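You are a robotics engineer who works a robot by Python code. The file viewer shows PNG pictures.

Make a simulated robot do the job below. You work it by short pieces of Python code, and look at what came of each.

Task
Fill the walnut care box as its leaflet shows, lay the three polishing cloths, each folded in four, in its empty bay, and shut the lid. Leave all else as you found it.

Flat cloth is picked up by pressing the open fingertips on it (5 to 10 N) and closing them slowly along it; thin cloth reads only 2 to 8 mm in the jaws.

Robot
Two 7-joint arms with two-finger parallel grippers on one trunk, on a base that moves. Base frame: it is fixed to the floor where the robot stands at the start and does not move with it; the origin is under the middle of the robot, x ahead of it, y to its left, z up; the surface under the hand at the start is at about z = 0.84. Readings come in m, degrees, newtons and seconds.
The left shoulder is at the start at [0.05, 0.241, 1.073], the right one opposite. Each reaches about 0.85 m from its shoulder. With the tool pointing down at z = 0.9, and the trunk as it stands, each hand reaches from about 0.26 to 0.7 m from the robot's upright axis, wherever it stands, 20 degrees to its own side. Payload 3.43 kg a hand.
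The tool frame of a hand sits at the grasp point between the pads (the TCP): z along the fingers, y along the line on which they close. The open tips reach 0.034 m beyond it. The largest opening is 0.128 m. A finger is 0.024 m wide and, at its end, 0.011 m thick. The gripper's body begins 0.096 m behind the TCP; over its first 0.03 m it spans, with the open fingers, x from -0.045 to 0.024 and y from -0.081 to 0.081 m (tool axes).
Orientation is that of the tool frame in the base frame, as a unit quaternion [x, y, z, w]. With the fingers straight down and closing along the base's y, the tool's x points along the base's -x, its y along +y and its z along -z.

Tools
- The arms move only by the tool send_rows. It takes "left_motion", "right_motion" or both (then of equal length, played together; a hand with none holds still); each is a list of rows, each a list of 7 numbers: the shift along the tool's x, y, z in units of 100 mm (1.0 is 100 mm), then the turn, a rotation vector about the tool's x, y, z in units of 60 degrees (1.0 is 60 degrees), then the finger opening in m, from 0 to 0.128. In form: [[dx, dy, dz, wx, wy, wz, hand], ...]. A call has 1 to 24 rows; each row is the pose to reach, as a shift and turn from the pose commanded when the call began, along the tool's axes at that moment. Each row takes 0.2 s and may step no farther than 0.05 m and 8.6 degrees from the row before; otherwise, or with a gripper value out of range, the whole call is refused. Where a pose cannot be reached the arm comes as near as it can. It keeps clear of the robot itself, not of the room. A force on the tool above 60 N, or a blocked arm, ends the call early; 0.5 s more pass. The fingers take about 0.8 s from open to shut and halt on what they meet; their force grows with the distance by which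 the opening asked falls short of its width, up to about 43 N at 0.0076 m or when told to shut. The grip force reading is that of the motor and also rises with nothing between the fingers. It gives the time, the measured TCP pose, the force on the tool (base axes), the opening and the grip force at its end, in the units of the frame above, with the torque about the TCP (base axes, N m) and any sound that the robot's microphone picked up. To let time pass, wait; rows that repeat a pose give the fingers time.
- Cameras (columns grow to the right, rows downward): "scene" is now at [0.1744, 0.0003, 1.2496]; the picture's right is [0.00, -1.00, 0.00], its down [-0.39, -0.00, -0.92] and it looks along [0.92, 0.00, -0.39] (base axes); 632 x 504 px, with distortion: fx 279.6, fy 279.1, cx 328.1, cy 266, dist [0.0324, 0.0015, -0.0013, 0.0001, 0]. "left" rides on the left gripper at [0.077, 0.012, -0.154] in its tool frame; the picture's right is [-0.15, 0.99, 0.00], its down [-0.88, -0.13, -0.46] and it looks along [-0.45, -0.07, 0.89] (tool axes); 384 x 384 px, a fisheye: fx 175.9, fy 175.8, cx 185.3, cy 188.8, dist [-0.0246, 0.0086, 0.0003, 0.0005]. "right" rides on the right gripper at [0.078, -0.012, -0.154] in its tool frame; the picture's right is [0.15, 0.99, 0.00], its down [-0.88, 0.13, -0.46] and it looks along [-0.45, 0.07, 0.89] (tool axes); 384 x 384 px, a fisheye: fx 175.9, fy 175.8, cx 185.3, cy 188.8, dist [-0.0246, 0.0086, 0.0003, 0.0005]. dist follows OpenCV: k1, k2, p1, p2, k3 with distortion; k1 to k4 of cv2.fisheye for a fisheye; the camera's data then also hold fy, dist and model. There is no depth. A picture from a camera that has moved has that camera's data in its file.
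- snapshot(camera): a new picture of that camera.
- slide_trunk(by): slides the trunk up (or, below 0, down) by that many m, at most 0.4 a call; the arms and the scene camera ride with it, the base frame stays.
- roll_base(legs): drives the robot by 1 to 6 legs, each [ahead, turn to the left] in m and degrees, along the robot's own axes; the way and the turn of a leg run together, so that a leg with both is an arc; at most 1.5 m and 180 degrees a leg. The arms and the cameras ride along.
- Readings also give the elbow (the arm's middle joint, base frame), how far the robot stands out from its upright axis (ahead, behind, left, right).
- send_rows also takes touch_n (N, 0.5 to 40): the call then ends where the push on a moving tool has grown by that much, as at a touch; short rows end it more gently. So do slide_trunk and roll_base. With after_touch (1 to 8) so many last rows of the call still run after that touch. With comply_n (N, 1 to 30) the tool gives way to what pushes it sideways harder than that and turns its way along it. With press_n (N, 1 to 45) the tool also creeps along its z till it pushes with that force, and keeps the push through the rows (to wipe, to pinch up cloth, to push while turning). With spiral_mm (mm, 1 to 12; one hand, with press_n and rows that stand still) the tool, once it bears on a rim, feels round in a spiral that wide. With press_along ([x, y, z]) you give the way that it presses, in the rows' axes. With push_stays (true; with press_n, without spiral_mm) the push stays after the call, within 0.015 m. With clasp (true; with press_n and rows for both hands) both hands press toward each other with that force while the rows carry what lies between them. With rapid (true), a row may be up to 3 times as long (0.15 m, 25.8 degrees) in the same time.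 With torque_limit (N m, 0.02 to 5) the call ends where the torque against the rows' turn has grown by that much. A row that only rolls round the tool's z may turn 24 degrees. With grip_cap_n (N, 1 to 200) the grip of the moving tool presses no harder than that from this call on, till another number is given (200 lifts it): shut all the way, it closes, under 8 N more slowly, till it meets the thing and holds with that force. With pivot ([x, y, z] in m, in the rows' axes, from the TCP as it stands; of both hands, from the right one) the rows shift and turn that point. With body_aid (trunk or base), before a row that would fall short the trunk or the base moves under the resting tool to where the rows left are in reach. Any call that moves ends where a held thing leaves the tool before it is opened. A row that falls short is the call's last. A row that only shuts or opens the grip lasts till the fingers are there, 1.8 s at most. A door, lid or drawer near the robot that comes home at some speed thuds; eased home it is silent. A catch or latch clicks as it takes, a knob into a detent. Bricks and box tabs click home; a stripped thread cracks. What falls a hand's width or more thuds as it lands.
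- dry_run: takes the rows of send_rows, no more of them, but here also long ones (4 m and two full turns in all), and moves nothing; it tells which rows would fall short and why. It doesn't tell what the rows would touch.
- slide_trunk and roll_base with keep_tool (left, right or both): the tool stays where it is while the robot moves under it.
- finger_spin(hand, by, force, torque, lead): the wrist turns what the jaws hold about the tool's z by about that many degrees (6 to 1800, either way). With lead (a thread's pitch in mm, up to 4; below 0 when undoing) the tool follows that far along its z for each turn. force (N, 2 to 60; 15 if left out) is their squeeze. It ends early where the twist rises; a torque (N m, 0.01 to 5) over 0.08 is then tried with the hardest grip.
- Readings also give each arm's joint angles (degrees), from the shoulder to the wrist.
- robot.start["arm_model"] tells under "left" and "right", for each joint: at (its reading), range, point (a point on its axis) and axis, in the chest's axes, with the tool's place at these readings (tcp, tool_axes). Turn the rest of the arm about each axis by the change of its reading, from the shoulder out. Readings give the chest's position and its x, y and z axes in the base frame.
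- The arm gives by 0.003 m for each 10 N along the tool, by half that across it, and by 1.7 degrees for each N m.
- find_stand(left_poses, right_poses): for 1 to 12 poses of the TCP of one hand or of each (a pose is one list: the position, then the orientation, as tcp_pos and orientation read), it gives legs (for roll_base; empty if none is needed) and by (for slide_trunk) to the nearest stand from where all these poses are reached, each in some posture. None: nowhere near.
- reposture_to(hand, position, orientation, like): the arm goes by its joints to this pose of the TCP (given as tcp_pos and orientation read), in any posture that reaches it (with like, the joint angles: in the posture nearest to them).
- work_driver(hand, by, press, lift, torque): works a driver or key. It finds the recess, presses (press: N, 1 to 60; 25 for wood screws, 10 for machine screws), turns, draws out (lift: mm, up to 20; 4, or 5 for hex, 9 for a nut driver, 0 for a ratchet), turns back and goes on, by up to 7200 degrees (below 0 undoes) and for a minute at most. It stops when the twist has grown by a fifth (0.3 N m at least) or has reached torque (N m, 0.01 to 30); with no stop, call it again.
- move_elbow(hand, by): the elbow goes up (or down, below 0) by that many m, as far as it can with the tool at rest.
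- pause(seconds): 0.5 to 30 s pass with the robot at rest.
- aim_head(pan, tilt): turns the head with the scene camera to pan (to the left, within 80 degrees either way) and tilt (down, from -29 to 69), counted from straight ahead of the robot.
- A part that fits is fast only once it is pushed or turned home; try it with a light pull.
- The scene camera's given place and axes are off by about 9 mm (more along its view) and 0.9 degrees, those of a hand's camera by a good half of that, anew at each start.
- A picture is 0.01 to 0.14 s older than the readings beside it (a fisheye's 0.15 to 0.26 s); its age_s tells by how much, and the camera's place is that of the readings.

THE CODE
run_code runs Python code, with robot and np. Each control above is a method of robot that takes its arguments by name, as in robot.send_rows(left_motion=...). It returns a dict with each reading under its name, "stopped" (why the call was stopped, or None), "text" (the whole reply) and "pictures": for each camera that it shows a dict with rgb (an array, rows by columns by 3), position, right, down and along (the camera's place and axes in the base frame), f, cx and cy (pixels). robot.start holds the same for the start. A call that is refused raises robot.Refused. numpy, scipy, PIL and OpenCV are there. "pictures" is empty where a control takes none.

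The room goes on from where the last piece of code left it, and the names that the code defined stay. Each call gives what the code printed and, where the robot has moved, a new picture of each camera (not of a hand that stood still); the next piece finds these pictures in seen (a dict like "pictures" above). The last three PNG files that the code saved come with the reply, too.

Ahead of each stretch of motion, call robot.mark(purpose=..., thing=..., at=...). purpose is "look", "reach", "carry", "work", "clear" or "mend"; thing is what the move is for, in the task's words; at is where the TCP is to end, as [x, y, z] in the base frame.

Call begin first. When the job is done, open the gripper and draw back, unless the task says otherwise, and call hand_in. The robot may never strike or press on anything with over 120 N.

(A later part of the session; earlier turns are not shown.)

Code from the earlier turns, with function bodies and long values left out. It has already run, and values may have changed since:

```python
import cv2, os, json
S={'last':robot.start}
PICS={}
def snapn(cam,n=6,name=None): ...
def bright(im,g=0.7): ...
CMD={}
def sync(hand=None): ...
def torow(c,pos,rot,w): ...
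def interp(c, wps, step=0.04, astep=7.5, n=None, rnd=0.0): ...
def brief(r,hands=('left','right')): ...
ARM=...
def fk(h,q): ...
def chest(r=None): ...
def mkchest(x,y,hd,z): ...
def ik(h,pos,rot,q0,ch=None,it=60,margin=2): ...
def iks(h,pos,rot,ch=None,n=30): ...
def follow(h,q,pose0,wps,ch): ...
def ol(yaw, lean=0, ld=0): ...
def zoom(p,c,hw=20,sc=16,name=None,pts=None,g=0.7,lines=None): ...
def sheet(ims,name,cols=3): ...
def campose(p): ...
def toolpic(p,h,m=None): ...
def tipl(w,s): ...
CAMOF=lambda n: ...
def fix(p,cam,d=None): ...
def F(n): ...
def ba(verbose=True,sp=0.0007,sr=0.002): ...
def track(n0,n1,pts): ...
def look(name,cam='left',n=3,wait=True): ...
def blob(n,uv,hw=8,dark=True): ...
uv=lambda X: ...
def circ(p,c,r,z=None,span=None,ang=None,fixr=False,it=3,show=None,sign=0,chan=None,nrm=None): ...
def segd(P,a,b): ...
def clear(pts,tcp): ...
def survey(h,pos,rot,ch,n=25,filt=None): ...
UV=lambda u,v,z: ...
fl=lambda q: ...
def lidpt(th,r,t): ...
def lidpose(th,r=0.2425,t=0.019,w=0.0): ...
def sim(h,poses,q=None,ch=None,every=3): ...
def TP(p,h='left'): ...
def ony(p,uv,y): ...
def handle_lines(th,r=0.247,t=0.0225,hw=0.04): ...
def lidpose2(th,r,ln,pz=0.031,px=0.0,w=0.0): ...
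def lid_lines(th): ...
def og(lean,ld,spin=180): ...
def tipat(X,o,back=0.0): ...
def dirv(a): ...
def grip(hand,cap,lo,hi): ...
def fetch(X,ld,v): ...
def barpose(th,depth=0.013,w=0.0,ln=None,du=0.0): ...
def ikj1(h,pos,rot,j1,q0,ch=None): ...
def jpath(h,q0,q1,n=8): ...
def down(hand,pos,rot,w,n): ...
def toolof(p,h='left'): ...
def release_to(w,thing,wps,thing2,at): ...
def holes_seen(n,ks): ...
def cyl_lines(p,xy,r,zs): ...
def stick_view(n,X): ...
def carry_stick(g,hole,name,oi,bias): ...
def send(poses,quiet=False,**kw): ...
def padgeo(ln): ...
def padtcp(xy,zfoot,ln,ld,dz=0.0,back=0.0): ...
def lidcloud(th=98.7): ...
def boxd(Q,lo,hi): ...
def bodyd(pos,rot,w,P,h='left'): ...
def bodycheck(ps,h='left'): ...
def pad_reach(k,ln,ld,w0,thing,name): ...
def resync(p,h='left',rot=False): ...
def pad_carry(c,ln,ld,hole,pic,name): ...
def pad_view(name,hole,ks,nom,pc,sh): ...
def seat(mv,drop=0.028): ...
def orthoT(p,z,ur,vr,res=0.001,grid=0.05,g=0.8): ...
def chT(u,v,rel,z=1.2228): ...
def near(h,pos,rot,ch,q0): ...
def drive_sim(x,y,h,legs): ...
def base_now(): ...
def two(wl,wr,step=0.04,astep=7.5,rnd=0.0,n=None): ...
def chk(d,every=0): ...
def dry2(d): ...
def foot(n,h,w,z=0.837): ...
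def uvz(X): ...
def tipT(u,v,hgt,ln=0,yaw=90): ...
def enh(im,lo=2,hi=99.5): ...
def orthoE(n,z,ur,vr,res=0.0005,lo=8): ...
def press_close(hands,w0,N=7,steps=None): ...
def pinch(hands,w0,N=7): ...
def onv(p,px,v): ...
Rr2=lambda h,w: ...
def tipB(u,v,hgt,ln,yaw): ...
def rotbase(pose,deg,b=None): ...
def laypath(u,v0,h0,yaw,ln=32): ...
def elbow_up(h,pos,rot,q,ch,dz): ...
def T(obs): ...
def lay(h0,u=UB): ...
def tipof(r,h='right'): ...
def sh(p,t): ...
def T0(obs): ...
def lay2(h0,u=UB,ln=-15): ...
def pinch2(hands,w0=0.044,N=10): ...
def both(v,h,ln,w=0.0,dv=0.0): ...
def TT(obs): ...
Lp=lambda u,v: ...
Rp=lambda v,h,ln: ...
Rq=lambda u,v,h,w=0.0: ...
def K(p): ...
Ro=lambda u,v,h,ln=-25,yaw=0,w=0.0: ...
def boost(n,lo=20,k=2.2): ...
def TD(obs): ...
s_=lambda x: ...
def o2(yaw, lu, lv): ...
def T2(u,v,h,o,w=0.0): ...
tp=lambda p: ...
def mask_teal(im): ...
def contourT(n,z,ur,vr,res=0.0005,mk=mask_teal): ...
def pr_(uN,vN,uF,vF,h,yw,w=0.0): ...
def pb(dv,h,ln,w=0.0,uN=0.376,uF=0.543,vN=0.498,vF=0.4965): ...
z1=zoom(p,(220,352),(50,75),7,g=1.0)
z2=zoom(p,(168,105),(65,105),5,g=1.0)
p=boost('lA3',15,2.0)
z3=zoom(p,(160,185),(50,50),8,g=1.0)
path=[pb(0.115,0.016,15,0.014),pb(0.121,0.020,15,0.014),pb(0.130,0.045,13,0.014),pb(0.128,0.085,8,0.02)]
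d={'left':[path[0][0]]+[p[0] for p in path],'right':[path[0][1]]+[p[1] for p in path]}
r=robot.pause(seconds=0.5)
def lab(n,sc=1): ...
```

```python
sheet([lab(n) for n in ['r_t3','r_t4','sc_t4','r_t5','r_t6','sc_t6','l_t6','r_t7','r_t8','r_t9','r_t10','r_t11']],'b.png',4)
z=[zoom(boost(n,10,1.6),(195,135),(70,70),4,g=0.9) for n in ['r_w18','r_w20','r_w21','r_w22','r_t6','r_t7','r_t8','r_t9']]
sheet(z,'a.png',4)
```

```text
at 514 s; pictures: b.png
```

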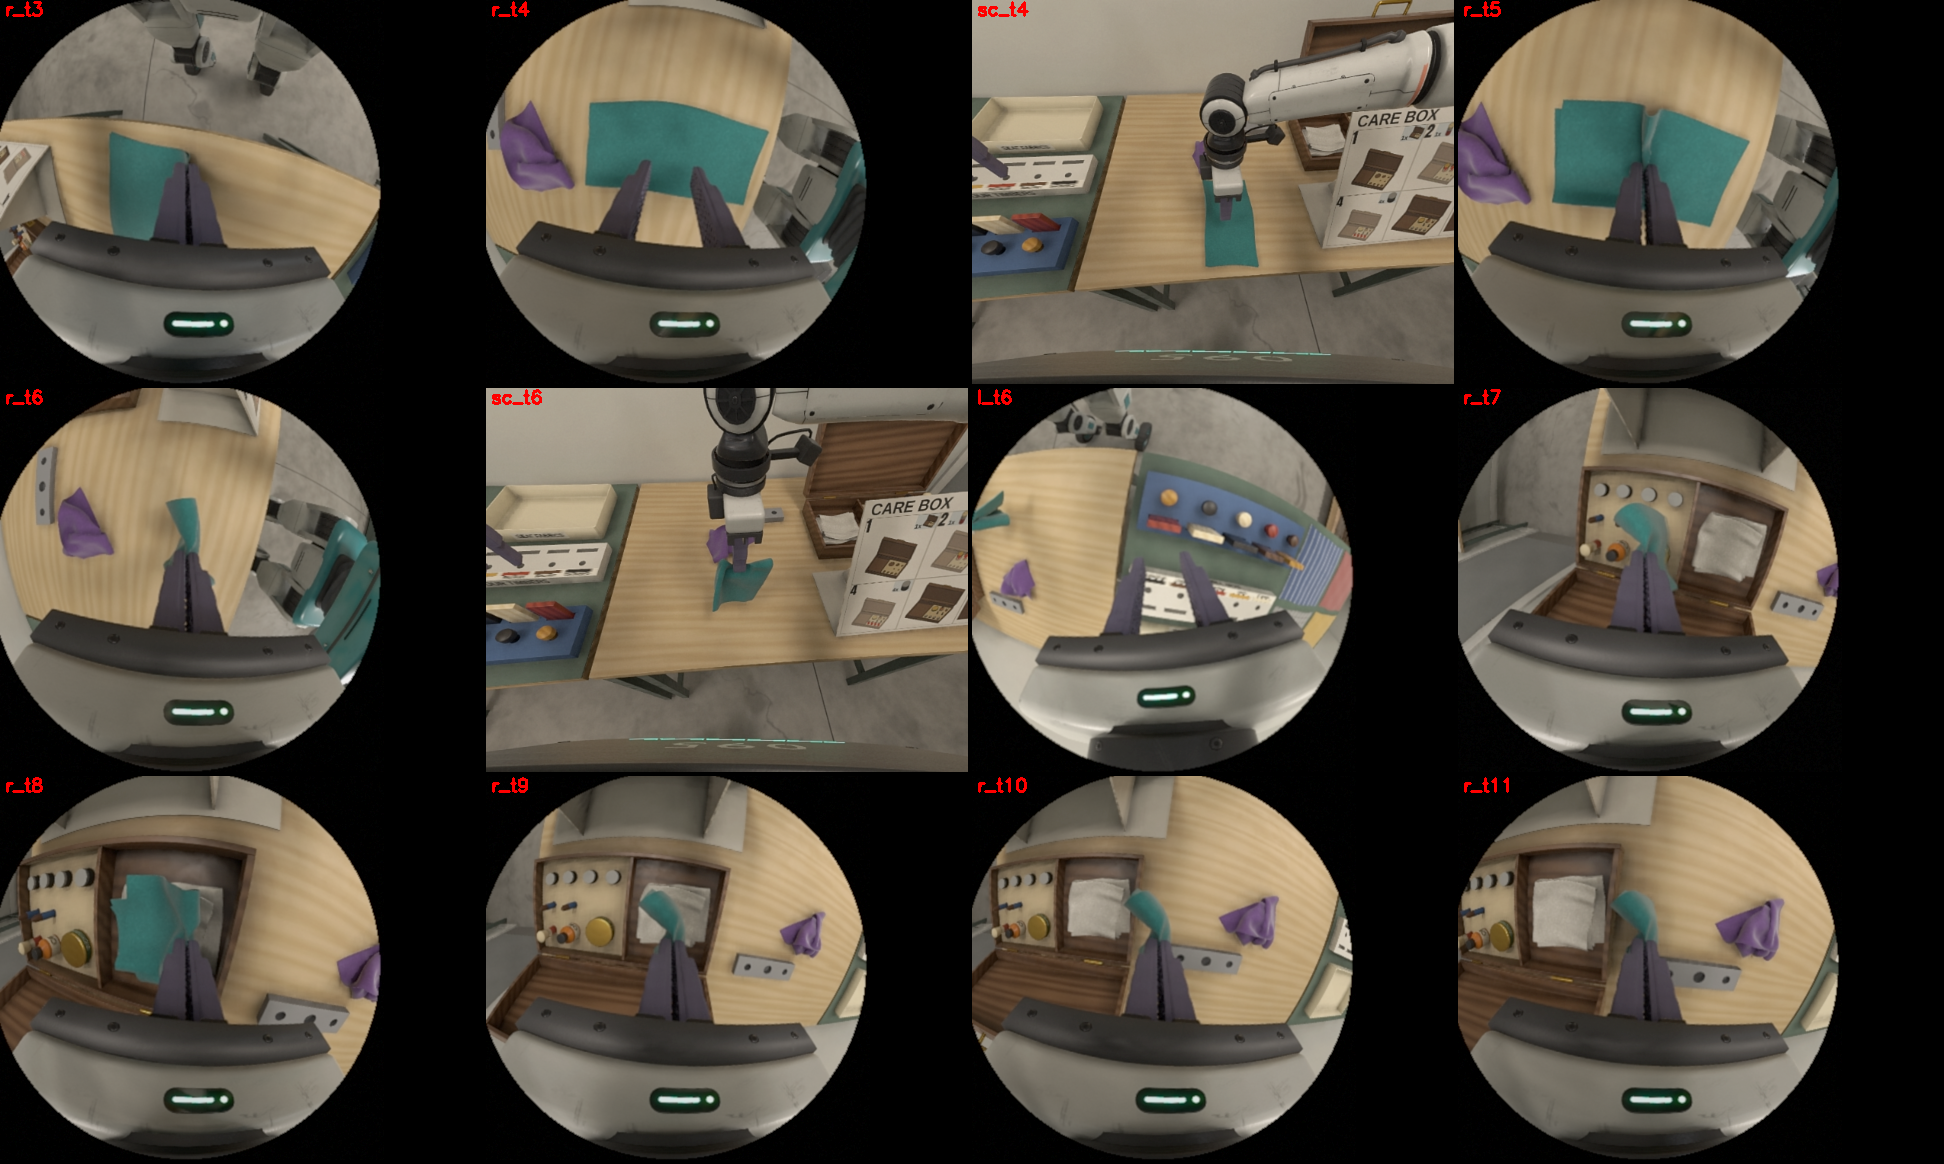

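```python
for h in ['left','right']:
    print(h,[j['range'] for j in robot.start['arm_model'][h]['joints']] if 'joints' in robot.start['arm_model'][h] else robot.start['arm_model'][h].keys())
UM=0.469
def side(u,vL,vR,h,lu=0,lv=9,w=0.044):
    return T2(u,vL,h,o2(270,lu,lv),w),T2(u,vR,h,o2(90,lu,-lv),w)
Lp,Rp=side(UM,0.617,0.536,0.035)
wl=[T2(0.40,0.66,0.11,o2(60,0,8),0.03),T2(0.43,0.70,0.12,o2(135,0,8),0.04),T2(0.46,0.70,0.10,o2(210,0,8),0.044),T2(UM,0.67,0.07,o2(265,0,9),0.044),Lp]
wr=[T2(0.55,0.55,0.11,o2(20,0,0),0.03),T2(0.52,0.48,0.12,o2(45,0,-4),0.04),T2(0.49,0.46,0.10,o2(70,0,-8),0.044),T2(UM,0.50,0.07,o2(88,0,-9),0.044),Rp]
d={'left':interp(CMD['left'],wl,n=20),'right':interp(CMD['right'],wr,n=20)}
for h in d: sim(h,d[h],every=4)
dry2(d)
```

```text
left dict_keys(['at', 'range', 'point', 'axis', 'slides', 'tcp', 'tool_axes'])
right dict_keys(['at', 'range', 'point', 'axis', 'slides', 'tcp', 'tool_axes'])
0 [0.484 0.565 0.966] [  95.   21. -102.  100.  -81.   73. -119.] 0.0 [0.32 0.84 1.26] [0.725 0.537 0.483]
4 [0.511 0.592 0.986] [  99.   22. -104.   94.  -76.   74.  -72.] 0.0 [0.31 0.84 1.27] [0.725 0.566 0.514]
8 [0.538 0.617 0.994] [ 102.   21. -108.   87.  -71.   73.  -24.] 0.0 [0.31 0.83 1.29] [0.725 0.593 0.543]
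12 [0.56  0.619 0.983] [ 103.   16. -113.   80.  -66.   70.   26.] 0.0 [0.33 0.82 1.29] [0.725 0.594 0.548]
16 [0.574 0.603 0.961] [ 104.   10. -119.   75.  -60.   65.   79.] 0.0 [0.34 0.79 1.3 ] [0.725 0.577 0.536]
19 [0.567 0.534 0.91 ] [ 101.    0. -125.   73.  -57.   57.  118.] 0.0001 [0.37 0.74 1.28] [0.704 0.505 0.471]
min clearance [0.704 0.505 0.471] max err 0.0001 end q [ 101.    0. -125.   73.  -57.   57.  118.]
0 [0.64  0.51  0.966] [  97.   12. -109.   68.  103.  -83.   79.] 0.0 [0.54 0.26 1.26] [0.238 0.25  0.466]
4 [0.629 0.441 0.987] [ 101.   31. -108.   90.  100.  -78.   64.] 0.0 [0.54 0.16 1.28] [0.194 0.198 0.385]
8 [0.596 0.388 0.994] [ 103.   44. -107.  107.   97.  -76.   47.] 0.0 [0.53 0.09 1.28] [0.177 0.178 0.319]
12 [0.569 0.371 0.981] [ 102.   51. -108.  116.   93.  -72.   31.] 0.0 [0.51 0.05 1.27] [0.168 0.162 0.288]
16 [0.55  0.396 0.954] [  99.   48. -109.  118.   88.  -68.   17.] 0.0 [0.52 0.07 1.26] [0.156 0.152 0.3  ]
19 [0.552 0.444 0.91 ] [  93.   37. -110.  110.   84.  -63.   14.] 0.0 [0.54 0.12 1.24] [0.147 0.147 0.34 ]
min clearance [0.147 0.147 0.281] max err 0.0 end q [  93.   37. -110.  110.   84.  -63.   14.]
left hand would fall short: row 14, 15, 16, 17, 18, 19, 20 (row 14: joint 7 at its end (1 is at the shoulder); short by 0.003 m and 144.0 degrees; the last pose is in reach with the trunk moved by -0.25 m; with body_aid the robot looks for a place from which the rows are in reach)
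at 514 s; pictures: scene
```

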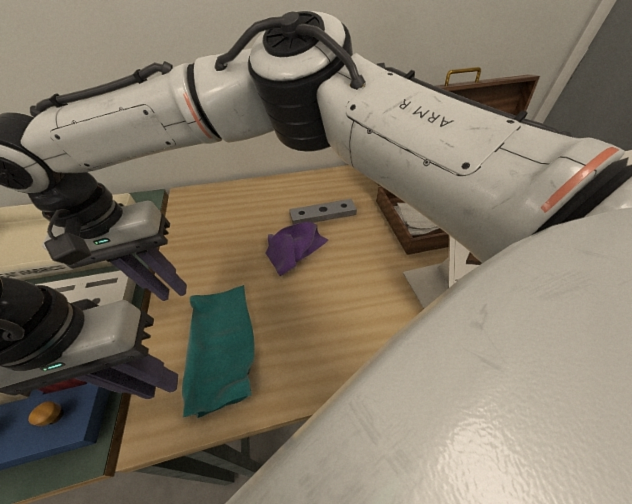

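```python
def rowsU(c,ps):
    out=[];prev=np.zeros(3)
    for p in ps:
        rw=np.array(torow(c,*p)); rv=rw[3:6]; n=np.linalg.norm(rv)
        if n>1e-6:
            alt=rv-6*rv/n
            if np.linalg.norm(alt-prev)<np.linalg.norm(rv-prev): rv=alt
        prev=rv; rw[3:6]=rv; out.append([float(x) for x in rw])
    return out
def dry2(d):
    n=len(next(iter(d.values()))); idx=np.unique(np.linspace(0,n-1,min(n,24)).astype(int))
    print(robot.dry_run(**{h+'_motion':[rowsU(CMD[h],ps)[i] for i in idx] for h,ps in d.items()})['text'])
dry2(d)
for lv,gap in [(9,0.081),(6,0.09),(6,0.08),(4,0.08),(0,0.08)]:
    Lp,Rp=side(UM,0.577+gap/2,0.577-gap/2,0.0,lv=lv,w=0.044)
    dd={'left':interp(CMD['left'],wl[:-1]+[Lp],n=20),'right':interp(CMD['right'],wr[:-1]+[Rp],n=20)}
    print(lv,gap,end=': '); dry2(dd)
print(ARM['left']['rg'],ARM['right']['rg'])
```

```text
every row is in reach
9 0.081: every row is in reach
6 0.09: every row is in reach
6 0.08: every row is in reach
4 0.08: every row is in reach
0 0.08: every row is in reach
[[ -66.  170.]
 [ -23.  147.]
 [-147.  147.]
 [   2.  144.]
 [-164.  164.]
 [-115.  115.]
 [-172.  172.]] [[ -66.  170.]
 [ -23.  147.]
 [-147.  147.]
 [   2.  144.]
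 [-164.  164.]
 [-115.  115.]
 [-172.  172.]]
at 514 s; pictures: scene
```

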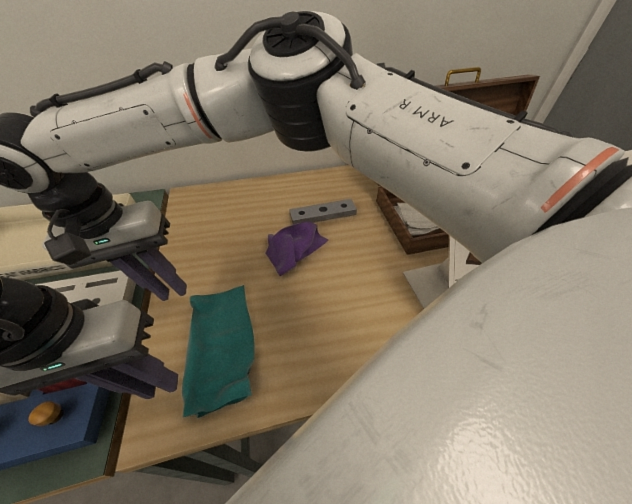

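```python
def _send0(poses,quiet=False,**kw):
    n=len(next(iter(poses.values()))); i=0
    while i<n:
        m=n-i if n-i<=24 else int(np.ceil((n-i)/np.ceil((n-i)/24)))
        a={h+'_motion':rowsU(CMD[h],ps[i:i+m]) for h,ps in poses.items()}
        r=robot.send_rows(**a,**kw); S['last']=r
        for h,ps in poses.items():
            CMD[h]=[np.array(ps[i+m-1][0],float),ps[i+m-1][1],ps[i+m-1][2]]
            e=np.linalg.norm(np.array(r[h+'_tcp_pos'])-CMD[h][0])
            if r['stopped'] or e>0.004 or any(k in kw for k in('press_n','comply_n')): sync(h)
        i+=m
        if r['stopped']: break
    if not quiet: brief(r,list(poses))
    return r
def handpts(pos,rot,w,h):
    s=1 if h=='left' else -1; yw=max(0.081,w/2+0.018); P=[]
    for x in (-0.028,0.028):
        for y in np.linspace(-yw,yw,9):
            for z in (-0.165,-0.13,-0.096): P.append([x,y,z])
    for y in (-0.02,0,0.02):
        for z in (-0.15,-0.125,-0.096): P.append([-0.045,y,z])
    for a in np.linspace(0,2*np.pi,12,endpoint=False):
        for z in (-0.18,-0.21,-0.24): P.append([0.047*np.cos(a),0.047*np.sin(a),z])
        for z in (-0.27,-0.30): P.append([0.065*np.cos(a),0.065*np.sin(a),z])
        P.append([0.085+0.027*np.cos(a),0.012*s+0.027*np.sin(a),-0.165])
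    for x in (-0.012,0.012):
        for y in (-w/2-0.011,w/2+0.011):
            for z in (0.034,0,-0.05): P.append([x,y,z])
    return rot.apply(np.array(P))+np.array(pos)
def hh(d):
    out=[]
    for a,b in zip(d['left'],d['right']):
        A=handpts(*a,'left'); B=handpts(*b,'right')
        out.append(min(np.linalg.norm(A[:,None]-B[None],axis=2).min(),bodyd(np.array(a[0]),a[1],a[2],B,'left'),bodyd(np.array(b[0]),b[1],b[2],A,'right')))
    print('hand-hand',np.round(out,3)); return min(out)
Lp,Rp=side(UM,0.622,0.532,0.035,lv=8)
wl=[T2(0.39,0.67,0.10,o2(50,0,8),0.03),T2(0.42,0.70,0.11,o2(130,0,8),0.04),T2(0.455,0.695,0.095,o2(210,0,8),0.044),T2(UM,0.66,0.065,o2(262,0,8),0.044),Lp]
wr=[T2(0.555,0.54,0.10,o2(15,0,2),0.03),T2(0.53,0.48,0.11,o2(42,0,-4),0.04),T2(0.49,0.47,0.095,o2(70,0,-8),0.044),T2(UM,0.505,0.065,o2(88,0,-8),0.044),Rp]
def sync_path(wl,wr,ns):
    L=[];Rr=[];cl=CMD['left'];cr=CMD['right']
    for a,b,n in zip(wl,wr,ns):
        L+=interp(cl,[a],n=n); Rr+=interp(cr,[b],n=n); cl,cr=a,b
    return {'left':L,'right':Rr}
d=sync_path(wl,wr,[4,5,5,4,3])
m=hh(d); chk(d); dry2(d)
assert m>0.025
robot.mark(purpose='reach',thing='teal polishing cloth (middle of the strip, for the second fold)',at=[float(x) for x in Rp[0]])
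r=send(d,rapid=True)
r=robot.pause(seconds=0.5); S['last']=r
a=snapn('scene',6,'scA5'); b=snapn('left',6,'lA5'); c=snapn('right',6,'rA5')
sheet([orthoE(n,0.843,(0.31,0.65),(0.45,0.68),0.0005) for n in ['scA5','lA5','rA5']],'c.png')
```

```text
hand-hand [0.013 0.018 0.052 0.056 0.055 0.083 0.075 0.077 0.088 0.107 0.102 0.11
 0.114 0.13  0.119 0.117 0.114 0.1   0.079 0.058 0.037]
left min clearance [0.705 0.505 0.476] max err 0.0 end q [ 101.    0. -124.   73.  -59.   58.  119.]
body: lid 0.569 leaflet 0.438
right min clearance [0.149 0.15  0.287] max err 0.0 end q [  94.   37. -111.  110.   84.  -64.   14.]
body: lid 0.398 leaflet 0.178
every row is in reach
Traceback (most recent call last):
  File "code196", line 46, in <module>
    assert m>0.025
           ^^^^^^^
AssertionError
at 514 s; pictures: scene
```

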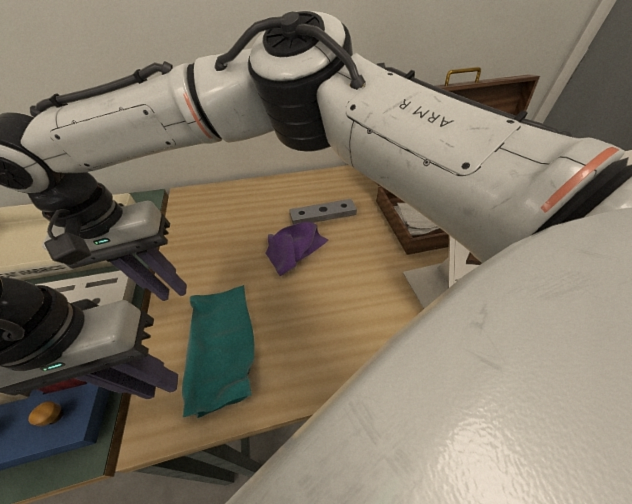

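```python
wl=[T2(0.372,0.645,0.095,o2(3,0,8),0.025),T2(0.385,0.675,0.105,o2(50,0,8),0.03),T2(0.42,0.70,0.11,o2(130,0,8),0.04),T2(0.455,0.695,0.095,o2(210,0,8),0.044),T2(UM,0.66,0.065,o2(262,0,8),0.044),Lp]
wr=[T2(0.556,0.585,0.095,o2(6,0,5),0.025),T2(0.555,0.53,0.105,o2(18,0,1),0.03),T2(0.53,0.48,0.11,o2(42,0,-4),0.04),T2(0.49,0.47,0.095,o2(70,0,-8),0.044),T2(UM,0.505,0.065,o2(88,0,-8),0.044),Rp]
d=sync_path(wl,wr,[2,3,5,5,4,3])
m=hh(d); chk(d); dry2(d)
assert m>0.025
robot.mark(purpose='reach',thing='teal polishing cloth (middle of the strip, for the second fold)',at=[float(x) for x in Rp[0]])
r=send(d,rapid=True)
r=robot.pause(seconds=0.5); S['last']=r
a=snapn('scene',6,'scA5'); b=snapn('left',6,'lA5'); c=snapn('right',6,'rA5')
sheet([orthoE(n,0.843,(0.31,0.65),(0.45,0.68),0.0005) for n in ['scA5','lA5','rA5']],'c.png')
```

```text
hand-hand [0.03  0.043 0.05  0.06  0.073 0.068 0.092 0.082 0.08  0.088 0.107 0.102
 0.11  0.114 0.13  0.119 0.117 0.114 0.1   0.079 0.058 0.037]
left min clearance [0.704 0.505 0.476] max err 0.0 end q [ 101.    0. -125.   73.  -59.   57.  119.]
body: lid 0.569 leaflet 0.435
right min clearance [0.149 0.149 0.287] max err 0.0 end q [  93.   37. -111.  110.   84.  -64.   14.]
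body: lid 0.398 leaflet 0.178
every row is in reach
t 518.5 stopped None
left [0.5677, 0.5385, 0.9094] [0.763, 0.643, -0.053, 0.046] F [-0.1, 0.9, 1.3] T [-0.06, -0.07, -0.05] w 0.0441 g 0.0 q [101.6, -0.2, -125.8, 72.9, -57.4, 56.5, 118.5] elb [0.365, 0.738, 1.283]
right [0.5519, 0.4406, 0.9092] [-0.644, 0.762, 0.046, 0.055] F [-0.9, -0.3, -0.9] T [0.07, -0.05, 0.03] w 0.0441 g 0.1 q [93.4, 37.3, -111.0, 110.0, 83.9, -63.3, 13.6] elb [0.542, 0.123, 1.24]
  > left joints allow a turn about the tool's z of: [290.0, -70.0]
  > right joints allow a turn about the tool's z of: [160.0, -180.0]
at 519 s; pictures: scene, right, left, c.png
```

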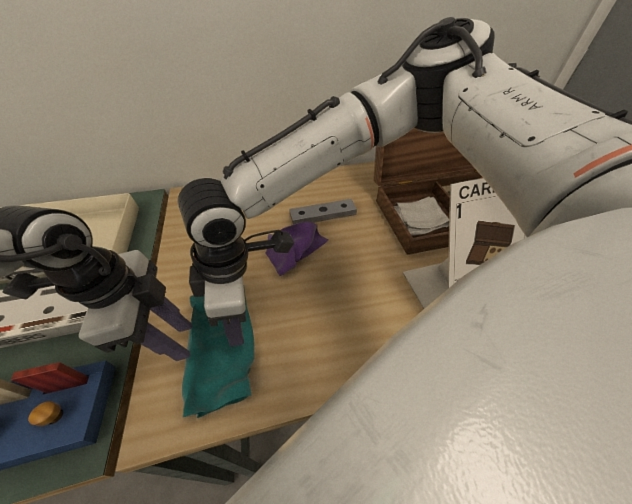

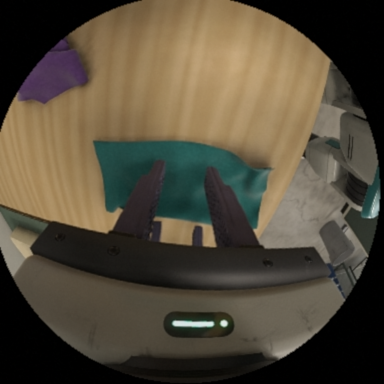

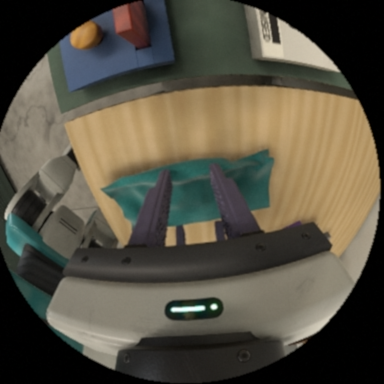

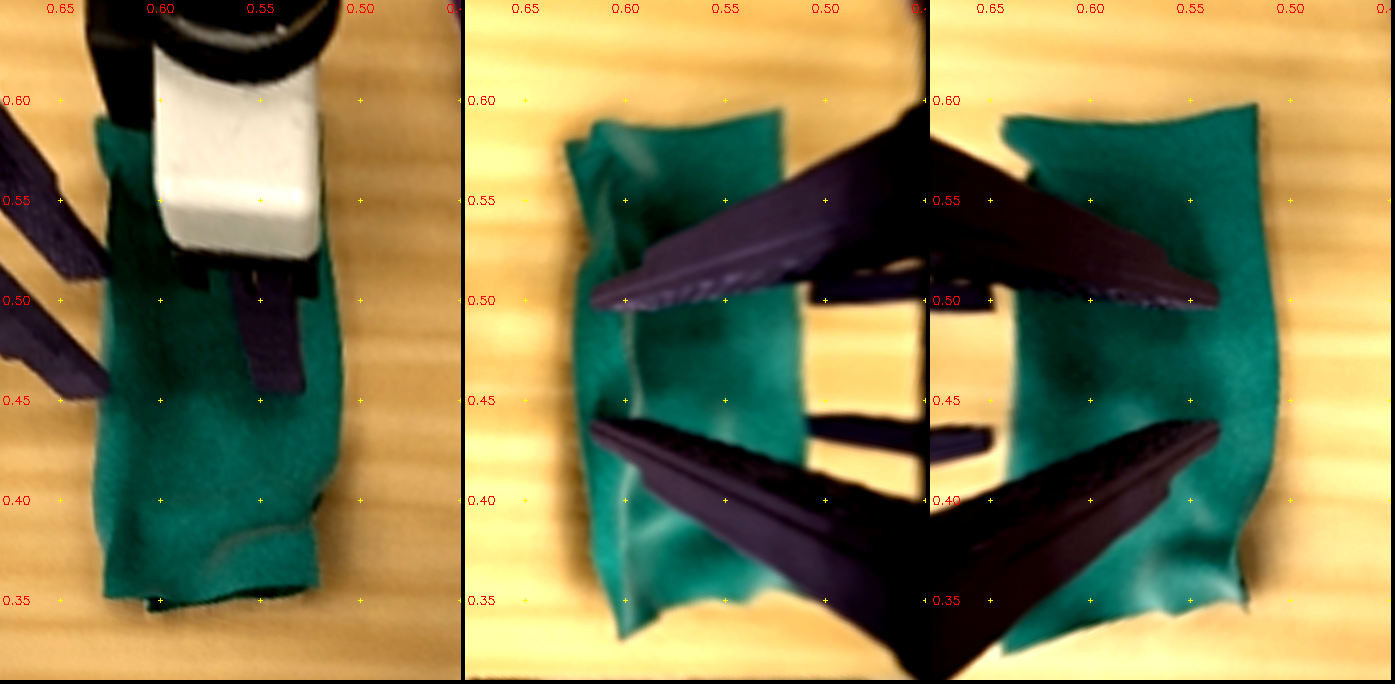

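```python
VL,VR=0.622,0.536
def sd(u,h,lu=0,w=0.0,vL=None,vR=None,lL=7,lR=6.5):
    return T2(u,VL if vL is None else vL,h,o2(270,lu,lL),w),T2(u,VR if vR is None else vR,h,o2(90,lu,-lR),w)
Lp,Rp=sd(UM,0.009,w=0.044)
d=two([Lp],[Rp],n=2); assert hh(d)>0.02
robot.mark(purpose='reach',thing='teal polishing cloth (pinch across the middle of the strip)',at=[float(x) for x in Rp[0]])
r=send(d,quiet=True)
r=pinch2(['left','right'],w0=0.044,N=10); brief(r)
a=snapn('scene',6,'scA6'); b=snapn('left',6,'lA6'); c=snapn('right',6,'rA6')
sheet([orthoE(n,0.843,(0.31,0.65),(0.45,0.68),0.0005) for n in ['scA6','lA6','rA6']],'c.png')
```

```text
hand-hand [0.032 0.027]
pinched [('left', 0.8758, 11.4, 0.0038, 7.2), ('right', 0.8772, 10.2, 0.0042, 43.0)] 527.6
t 527.6 stopped None
left [0.5683, 0.5354, 0.8758] [0.763, 0.644, -0.045, 0.041] F [-2.0, 2.0, 11.4] T [-0.27, -0.25, -0.02] w 0.0038 g 7.2 q [97.7, -2.7, -127.9, 69.9, -59.4, 54.2, 119.0] elb [0.371, 0.726, 1.261]
right [0.5525, 0.4491, 0.8772] [-0.645, 0.762, 0.037, 0.046] F [-1.4, 1.4, 10.2] T [-0.24, 0.11, -0.09] w 0.0042 g 43.0 q [89.4, 33.6, -111.8, 105.3, 81.5, -62.2, 13.7] elb [0.546, 0.143, 1.221]
at 528 s; pictures: scene, right, left, c.png
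```

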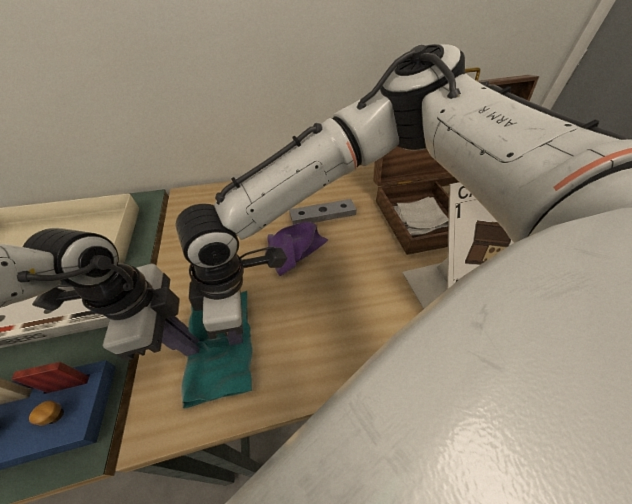

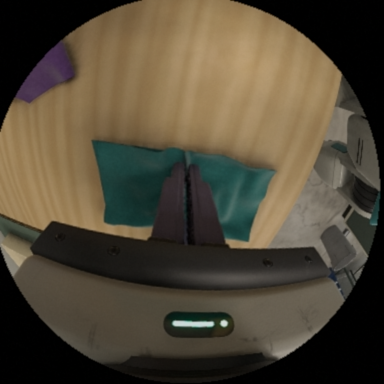

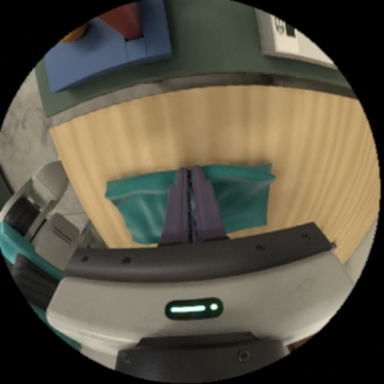

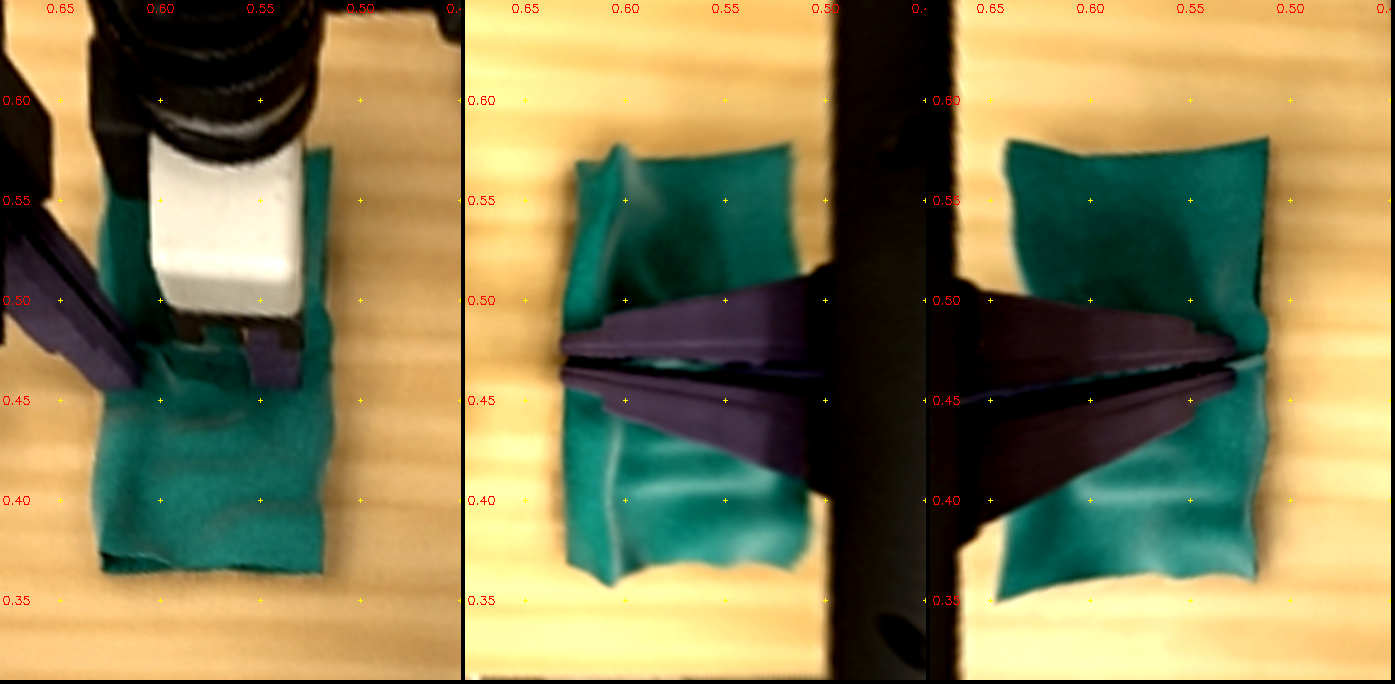

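```python
r=robot.pause(seconds=0.5); S['last']=r; print(r['left_width'],r['left_finger_force'],r['right_width'],r['right_finger_force'])
print(uvz(tipof(r,'left')),uvz(tipof(r,'right')))
Lp,Rp=sd(UM,0.125)
d=two([Lp],[Rp],step=0.022); assert hh(d)>0.02; chk(d)
robot.mark(purpose='work',thing='teal polishing cloth (second fold: lift by the middle)',at=[float(x) for x in Rp[0]])
r=send(d)
a=snapn('scene',4,'scA7'); b=snapn('left',4,'lA7'); c=snapn('right',4,'rA7')
zoom(boost('scA7',12,2.0),(205,330),(75,70),6,'a.png',g=1.0);
```

```text
0.0038 7.1 0.0042 43.3
[0.4701 0.6194 0.8421] [0.469  0.5398 0.8434]
hand-hand [0.022 0.023 0.024 0.025 0.026 0.027]
left min clearance [0.696 0.497 0.47 ] max err 0.0 end q [ 111.    1. -121.   75.  -53.   65.  119.]
body: lid 0.564 leaflet 0.435
right min clearance [0.148 0.149 0.354] max err 0.0 end q [ 102.   37. -104.  110.   96.  -74.   12.]
body: lid 0.443 leaflet 0.247
t 529.7 stopped None
left [0.5665, 0.5382, 0.9948] [0.764, 0.642, -0.048, 0.04] F [-1.4, -4.0, -0.7] T [0.07, -0.35, 0.03] w 0.0023 g 42.9 q [110.5, 1.9, -121.1, 75.8, -53.8, 64.4, 119.5] elb [0.351, 0.743, 1.332]
right [0.5516, 0.4442, 0.9954] [-0.645, 0.762, 0.037, 0.045] F [-1.2, 3.4, -0.9] T [0.08, -0.18, -0.17] w 0.0034 g 43.2 q [101.3, 37.6, -103.9, 110.9, 94.4, -73.8, 11.9] elb [0.538, 0.121, 1.278]
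  > left joints allow a turn about the tool's z of: [300.0, -70.0]
  > right joints allow a turn about the tool's z of: [160.0, -180.0]
at 531 s; pictures: scene, right, left, a.png
```

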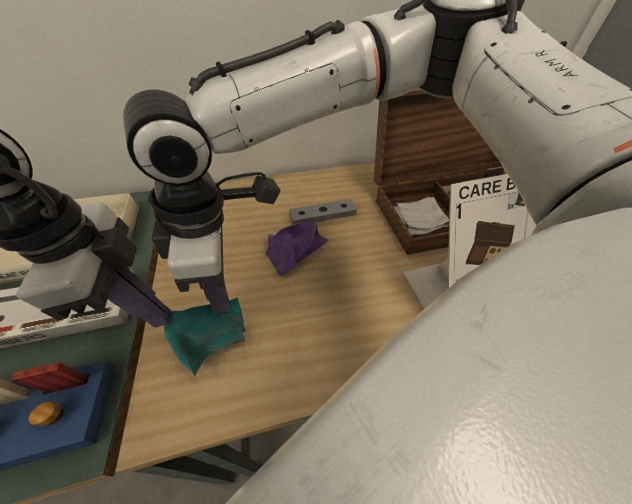

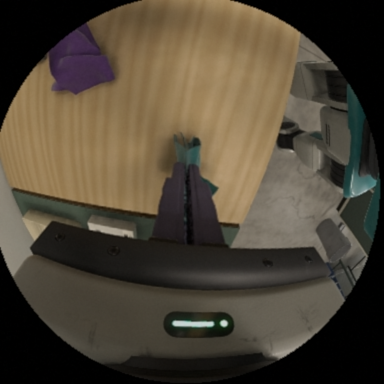

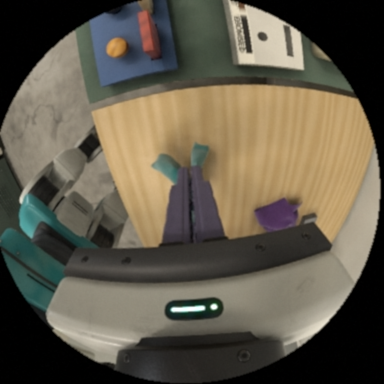

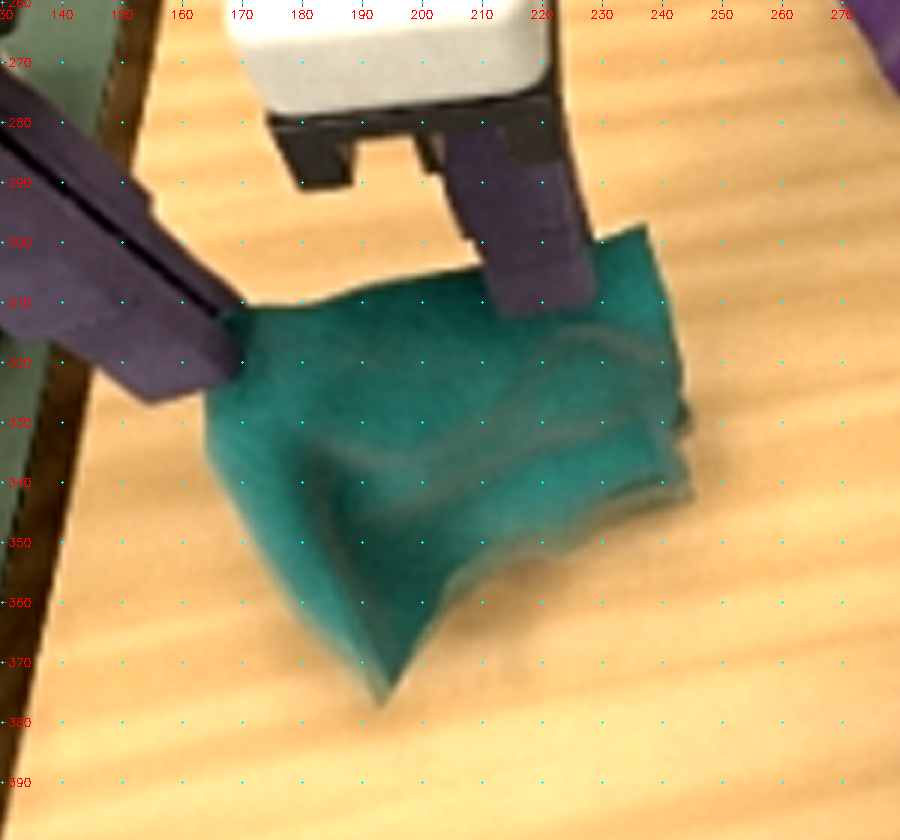

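```python
z1=zoom(boost('lA7',12,2.0),(185,165),(45,35),8,g=1.0); z2=zoom(boost('rA7',12,2.0),(190,165),(45,45),8,g=1.0); sheet([z1,z2],'a.png',2)
VL,VR=0.620,0.539
def lay_u(u0):
    return [sd(u0+0.03,0.135,lu=-4),sd(u0,0.125,lu=-12),sd(u0+0.008,0.104,lu=-15),sd(u0+0.04,0.064,lu=-15),sd(u0+0.078,0.034,lu=-15),sd(u0+0.115,0.018,lu=-15)]
for u0 in (0.385,0.40):
    P=lay_u(u0); d=sync_path([p[0] for p in P],[p[1] for p in P],[2,2,2,3,3,3]); hh(d); chk(d); dry2(d)
```

```text
hand-hand [0.025 0.022 0.022 0.021 0.021 0.021 0.021 0.021 0.021 0.021 0.021 0.021
 0.021 0.021 0.021]
left min clearance [0.571 0.496 0.468] max err 0.007 end q [ 78. -21. -90.  17. -89.  93.  98.]
body: lid 0.532 leaflet 0.434
right min clearance [0.126 0.126 0.355] max err 0.0 end q [  85.   34. -104.   86.  104.  -70.  -13.]
body: lid 0.385 leaflet 0.249
left hand would fall short: row 15 (row 15: the arm would meet the robot's body; short by 0.016 m and 0.0 degrees; no clear posture reaches the last pose from here; it does with the base 0.1 m ahead and 0.0 to the left and the trunk moved by -0.15; it does with the tool turned by [-2.0, -15.0, 2.0] degrees about the base axes; with body_aid the robot looks for a place from which the rows are in reach)
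hand-hand [0.025 0.022 0.022 0.021 0.021 0.021 0.021 0.021 0.021 0.021 0.021 0.021
 0.021 0.021 0.021]
left min clearance [0.572 0.497 0.468] max err 0.0186 end q [ 78. -21. -90.  17. -89.  92.  98.]
body: lid 0.526 leaflet 0.434
right min clearance [0.127 0.127 0.356] max err 0.0 end q [  85.   34. -104.   83.  105.  -71.  -16.]
body: lid 0.376 leaflet 0.249
left hand would fall short: row 13, 14, 15 (row 13: the arm would meet the robot's body; short by 0.004 m and 0.0 degrees; no clear posture reaches the last pose from here; it does with the base 0.1 m ahead and 0.0 to the left and the trunk moved by -0.15; it does with the tool turned by [-4.0, -29.0, 4.0] degrees about the base axes; with body_aid the robot looks for a place from which the rows are in reach)
at 533 s; pictures: scene, a.png
```

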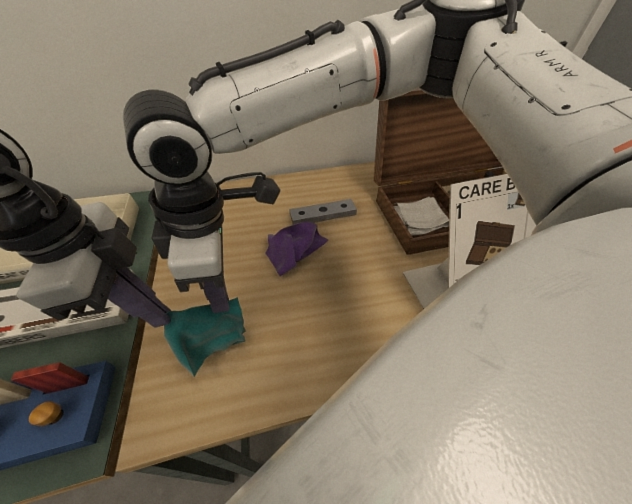

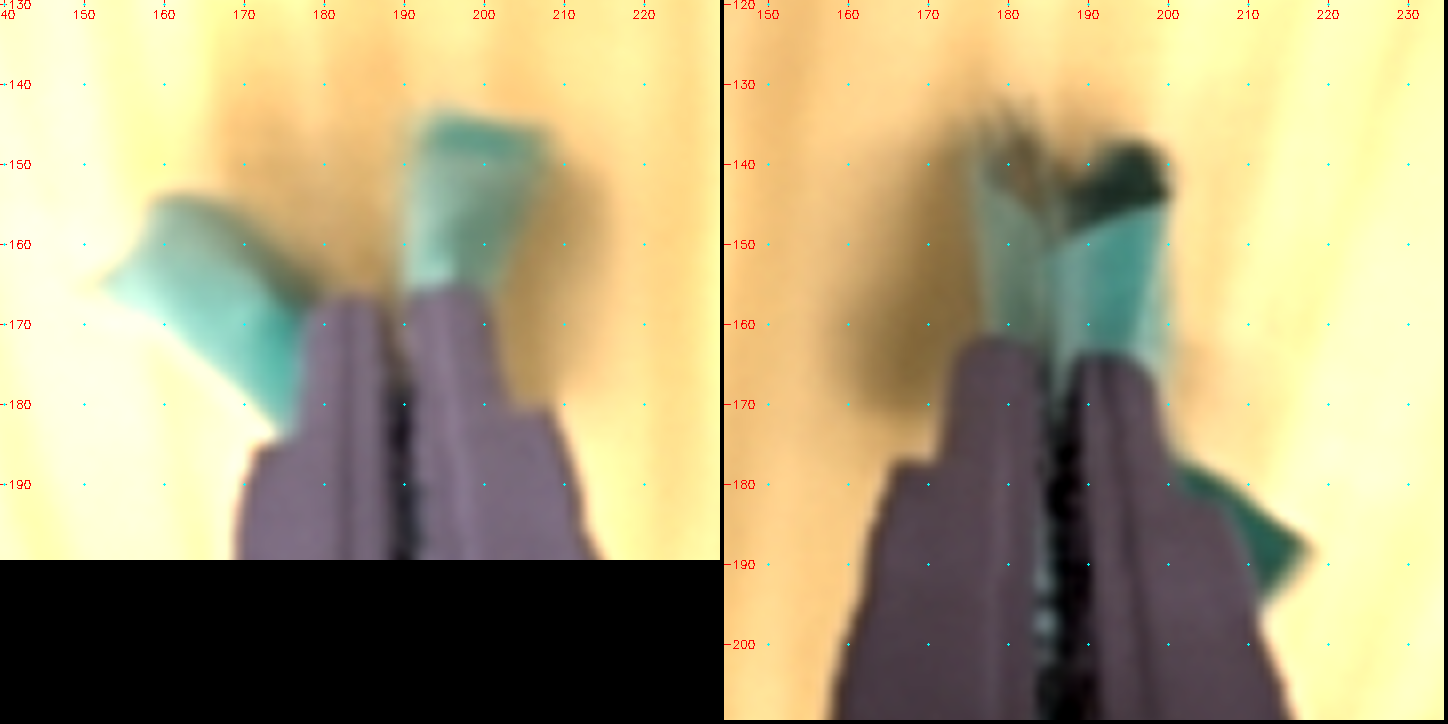

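```python
TT([(F('lA7'),(152,165)),(F('rA7'),(218,188)),(F('scA7'),(193,377))])
u0=0.385
P=[sd(u0+0.03,0.135,lu=-6),sd(u0,0.127,lu=-16),sd(u0+0.012,0.102,lu=-18),sd(u0+0.045,0.064,lu=-16),sd(u0+0.082,0.035,lu=-12),sd(u0+0.115,0.019,lu=-7)]
d=sync_path([p[0] for p in P],[p[1] for p in P],[2,2,2,3,3,3]); assert hh(d)>0.018; chk(d); dry2(d)
robot.mark(purpose='work',thing='teal polishing cloth (second fold: lay the doubled strip down)',at=[float(x) for x in P[-1][1][0]])
r=send(d)
a=snapn('scene',4,'scA8'); b=snapn('left',4,'lA8'); c=snapn('right',4,'rA8')
sheet([orthoE(n,0.846,(0.31,0.55),(0.46,0.68),0.0004) for n in ['scA8','lA8','rA8']],'c.png')
```

```text
[0.401 0.603 0.873] [0.004, 0.0016, 0.0029]
hand-hand [0.025 0.022 0.021 0.02  0.02  0.02  0.02  0.02  0.02  0.021 0.021 0.021
 0.021 0.021 0.022]
left min clearance [0.635 0.497 0.468] max err 0.0 end q [  92.  -12. -125.   44.  -52.   72.  106.]
body: lid 0.541 leaflet 0.434
right min clearance [0.134 0.134 0.354] max err 0.0 end q [  88.   35. -107.   95.   95.  -66.   -3.]
body: lid 0.403 leaflet 0.249
every row is in reach
t 536.7 stopped None
left [0.6027, 0.532, 0.8929] [0.759, 0.645, -0.083, -0.007] F [-0.6, 0.3, 0.0] T [0.01, -0.31, -0.09] w 0.0023 g 43.2 q [91.1, -11.1, -122.5, 44.4, -55.5, 72.7, 107.7] elb [0.381, 0.681, 1.227]
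right [0.5879, 0.4421, 0.8929] [-0.642, 0.763, 0.08, 0.003] F [-1.9, 1.0, -1.2] T [-0.17, -0.21, -0.04] w 0.003 g 42.7 q [88.1, 35.3, -106.7, 94.7, 94.2, -66.2, -2.3] elb [0.544, 0.134, 1.218]
  > left joints allow a turn about the tool's z of: [280.0, -70.0]
  > right joints allow a turn about the tool's z of: [170.0, -170.0]
at 537 s; pictures: scene, right, left, c.png
```

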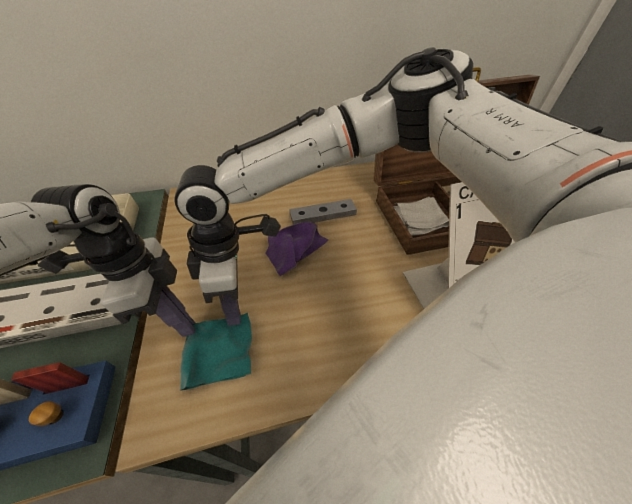

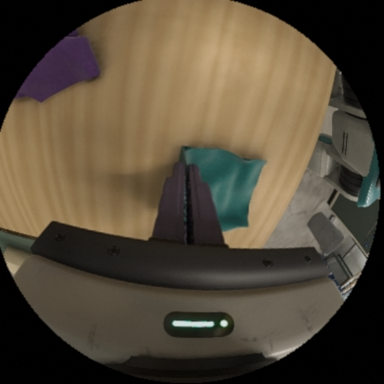

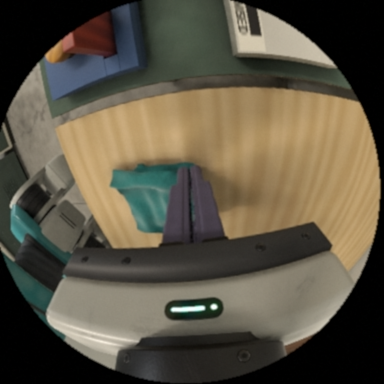

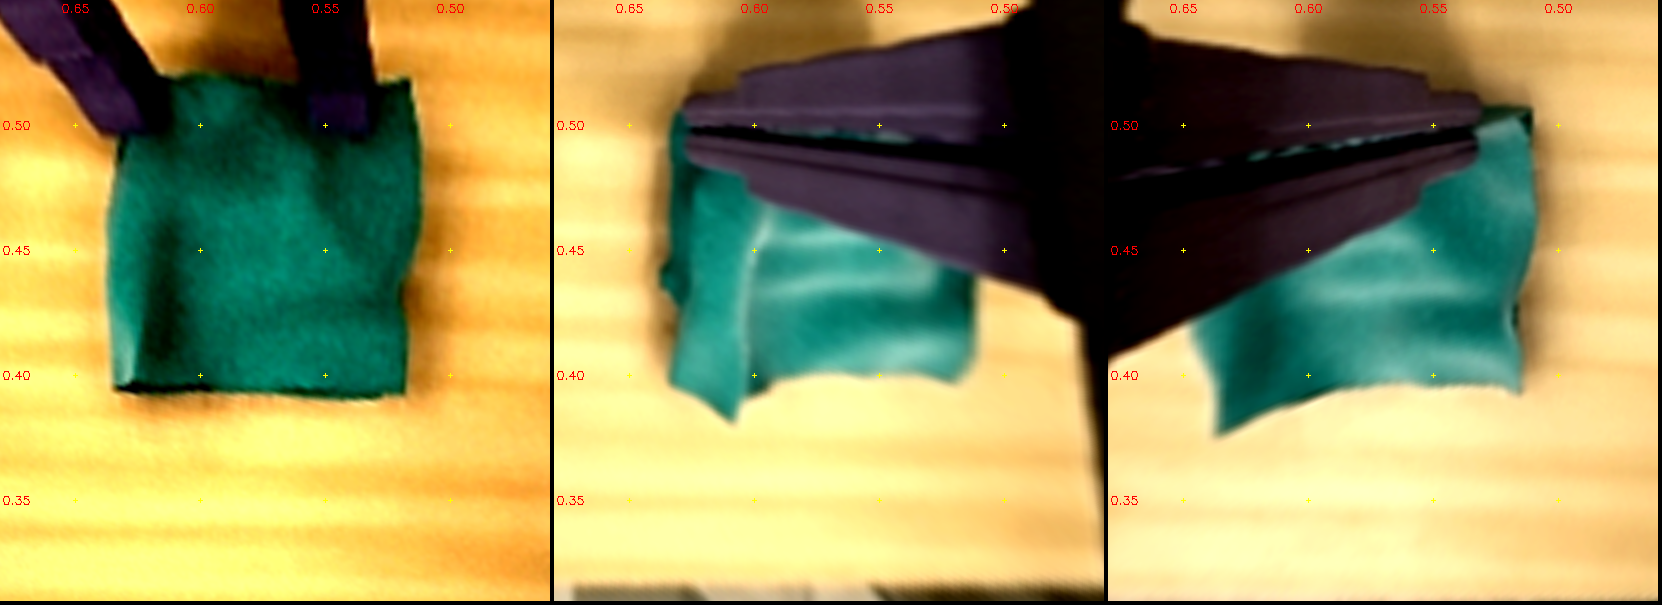

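```python
ue=0.50
P=[sd(ue,0.019,lu=-7,w=0.014),sd(ue,0.019,lu=-7,w=0.016),sd(ue+0.005,0.026,lu=-7,w=0.016),sd(ue+0.010,0.05,lu=-4,w=0.016,vL=0.628,vR=0.535),sd(ue-0.005,0.075,lu=0,w=0.025,vL=0.655,vR=0.53),sd(ue-0.035,0.085,lu=0,w=0.035,vL=0.68,vR=0.53,lR=3)]
d={'left':[p[0] for p in P],'right':[p[1] for p in P]}; assert hh(d)>0.018; chk(d); dry2(d)
robot.mark(purpose='clear',thing='teal polishing cloth (let go after the second fold)',at=[float(x) for x in P[-1][1][0]])
r=send(d)
a=snapn('scene',6,'scA9'); b=snapn('left',6,'lA9'); c=snapn('right',6,'rA9')
sheet([orthoE(n,0.846,(0.31,0.55),(0.46,0.68),0.0004) for n in ['scA9','lA9','rA9']],'c.png')
z0=zoom(boost('scA9',12,2.2),(215,350),(45,45),8,g=1.0);z1=zoom(boost('lA9',12,2.0),(165,200),(50,45),8,g=1.0); z2=zoom(boost('rA9',12,2.0),(195,160),(50,45),8,g=1.0); sheet([z0,z1,z2],'a.png',2)
```

```text
hand-hand [0.022 0.022 0.022 0.034 0.066 0.074]
left min clearance [0.632 0.497 0.48 ] max err 0.0 end q [ 106.    8. -123.   75.  -58.   63.  114.]
body: lid 0.539 leaflet 0.438
right min clearance [0.133 0.133 0.349] max err 0.0 end q [  98.   35. -106.  109.   92.  -74.   13.]
body: lid 0.401 leaflet 0.239
every row is in reach
t 543.6 stopped None
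left [0.5738, 0.5979, 0.9587] [0.762, 0.644, -0.047, 0.042] F [0.0, -1.4, -1.7] T [0.1, -0.21, 0.01] w 0.0353 g 0.1 q [105.6, 8.4, -122.4, 75.2, -58.4, 63.1, 114.2] elb [0.344, 0.779, 1.305]
right [0.548, 0.4413, 0.9596] [-0.643, 0.765, 0.015, 0.022] F [-1.6, 0.6, -0.5] T [-0.1, -0.2, 0.0] w 0.0353 g 0.1 q [98.4, 34.6, -106.9, 109.2, 91.6, -73.5, 13.7] elb [0.543, 0.137, 1.265]
  > left joints allow a turn about the tool's z of: [290.0, -70.0]
  > right joints allow a turn about the tool's z of: [160.0, -180.0]
at 544 s; pictures: scene, right, left, c.png, a.png
```

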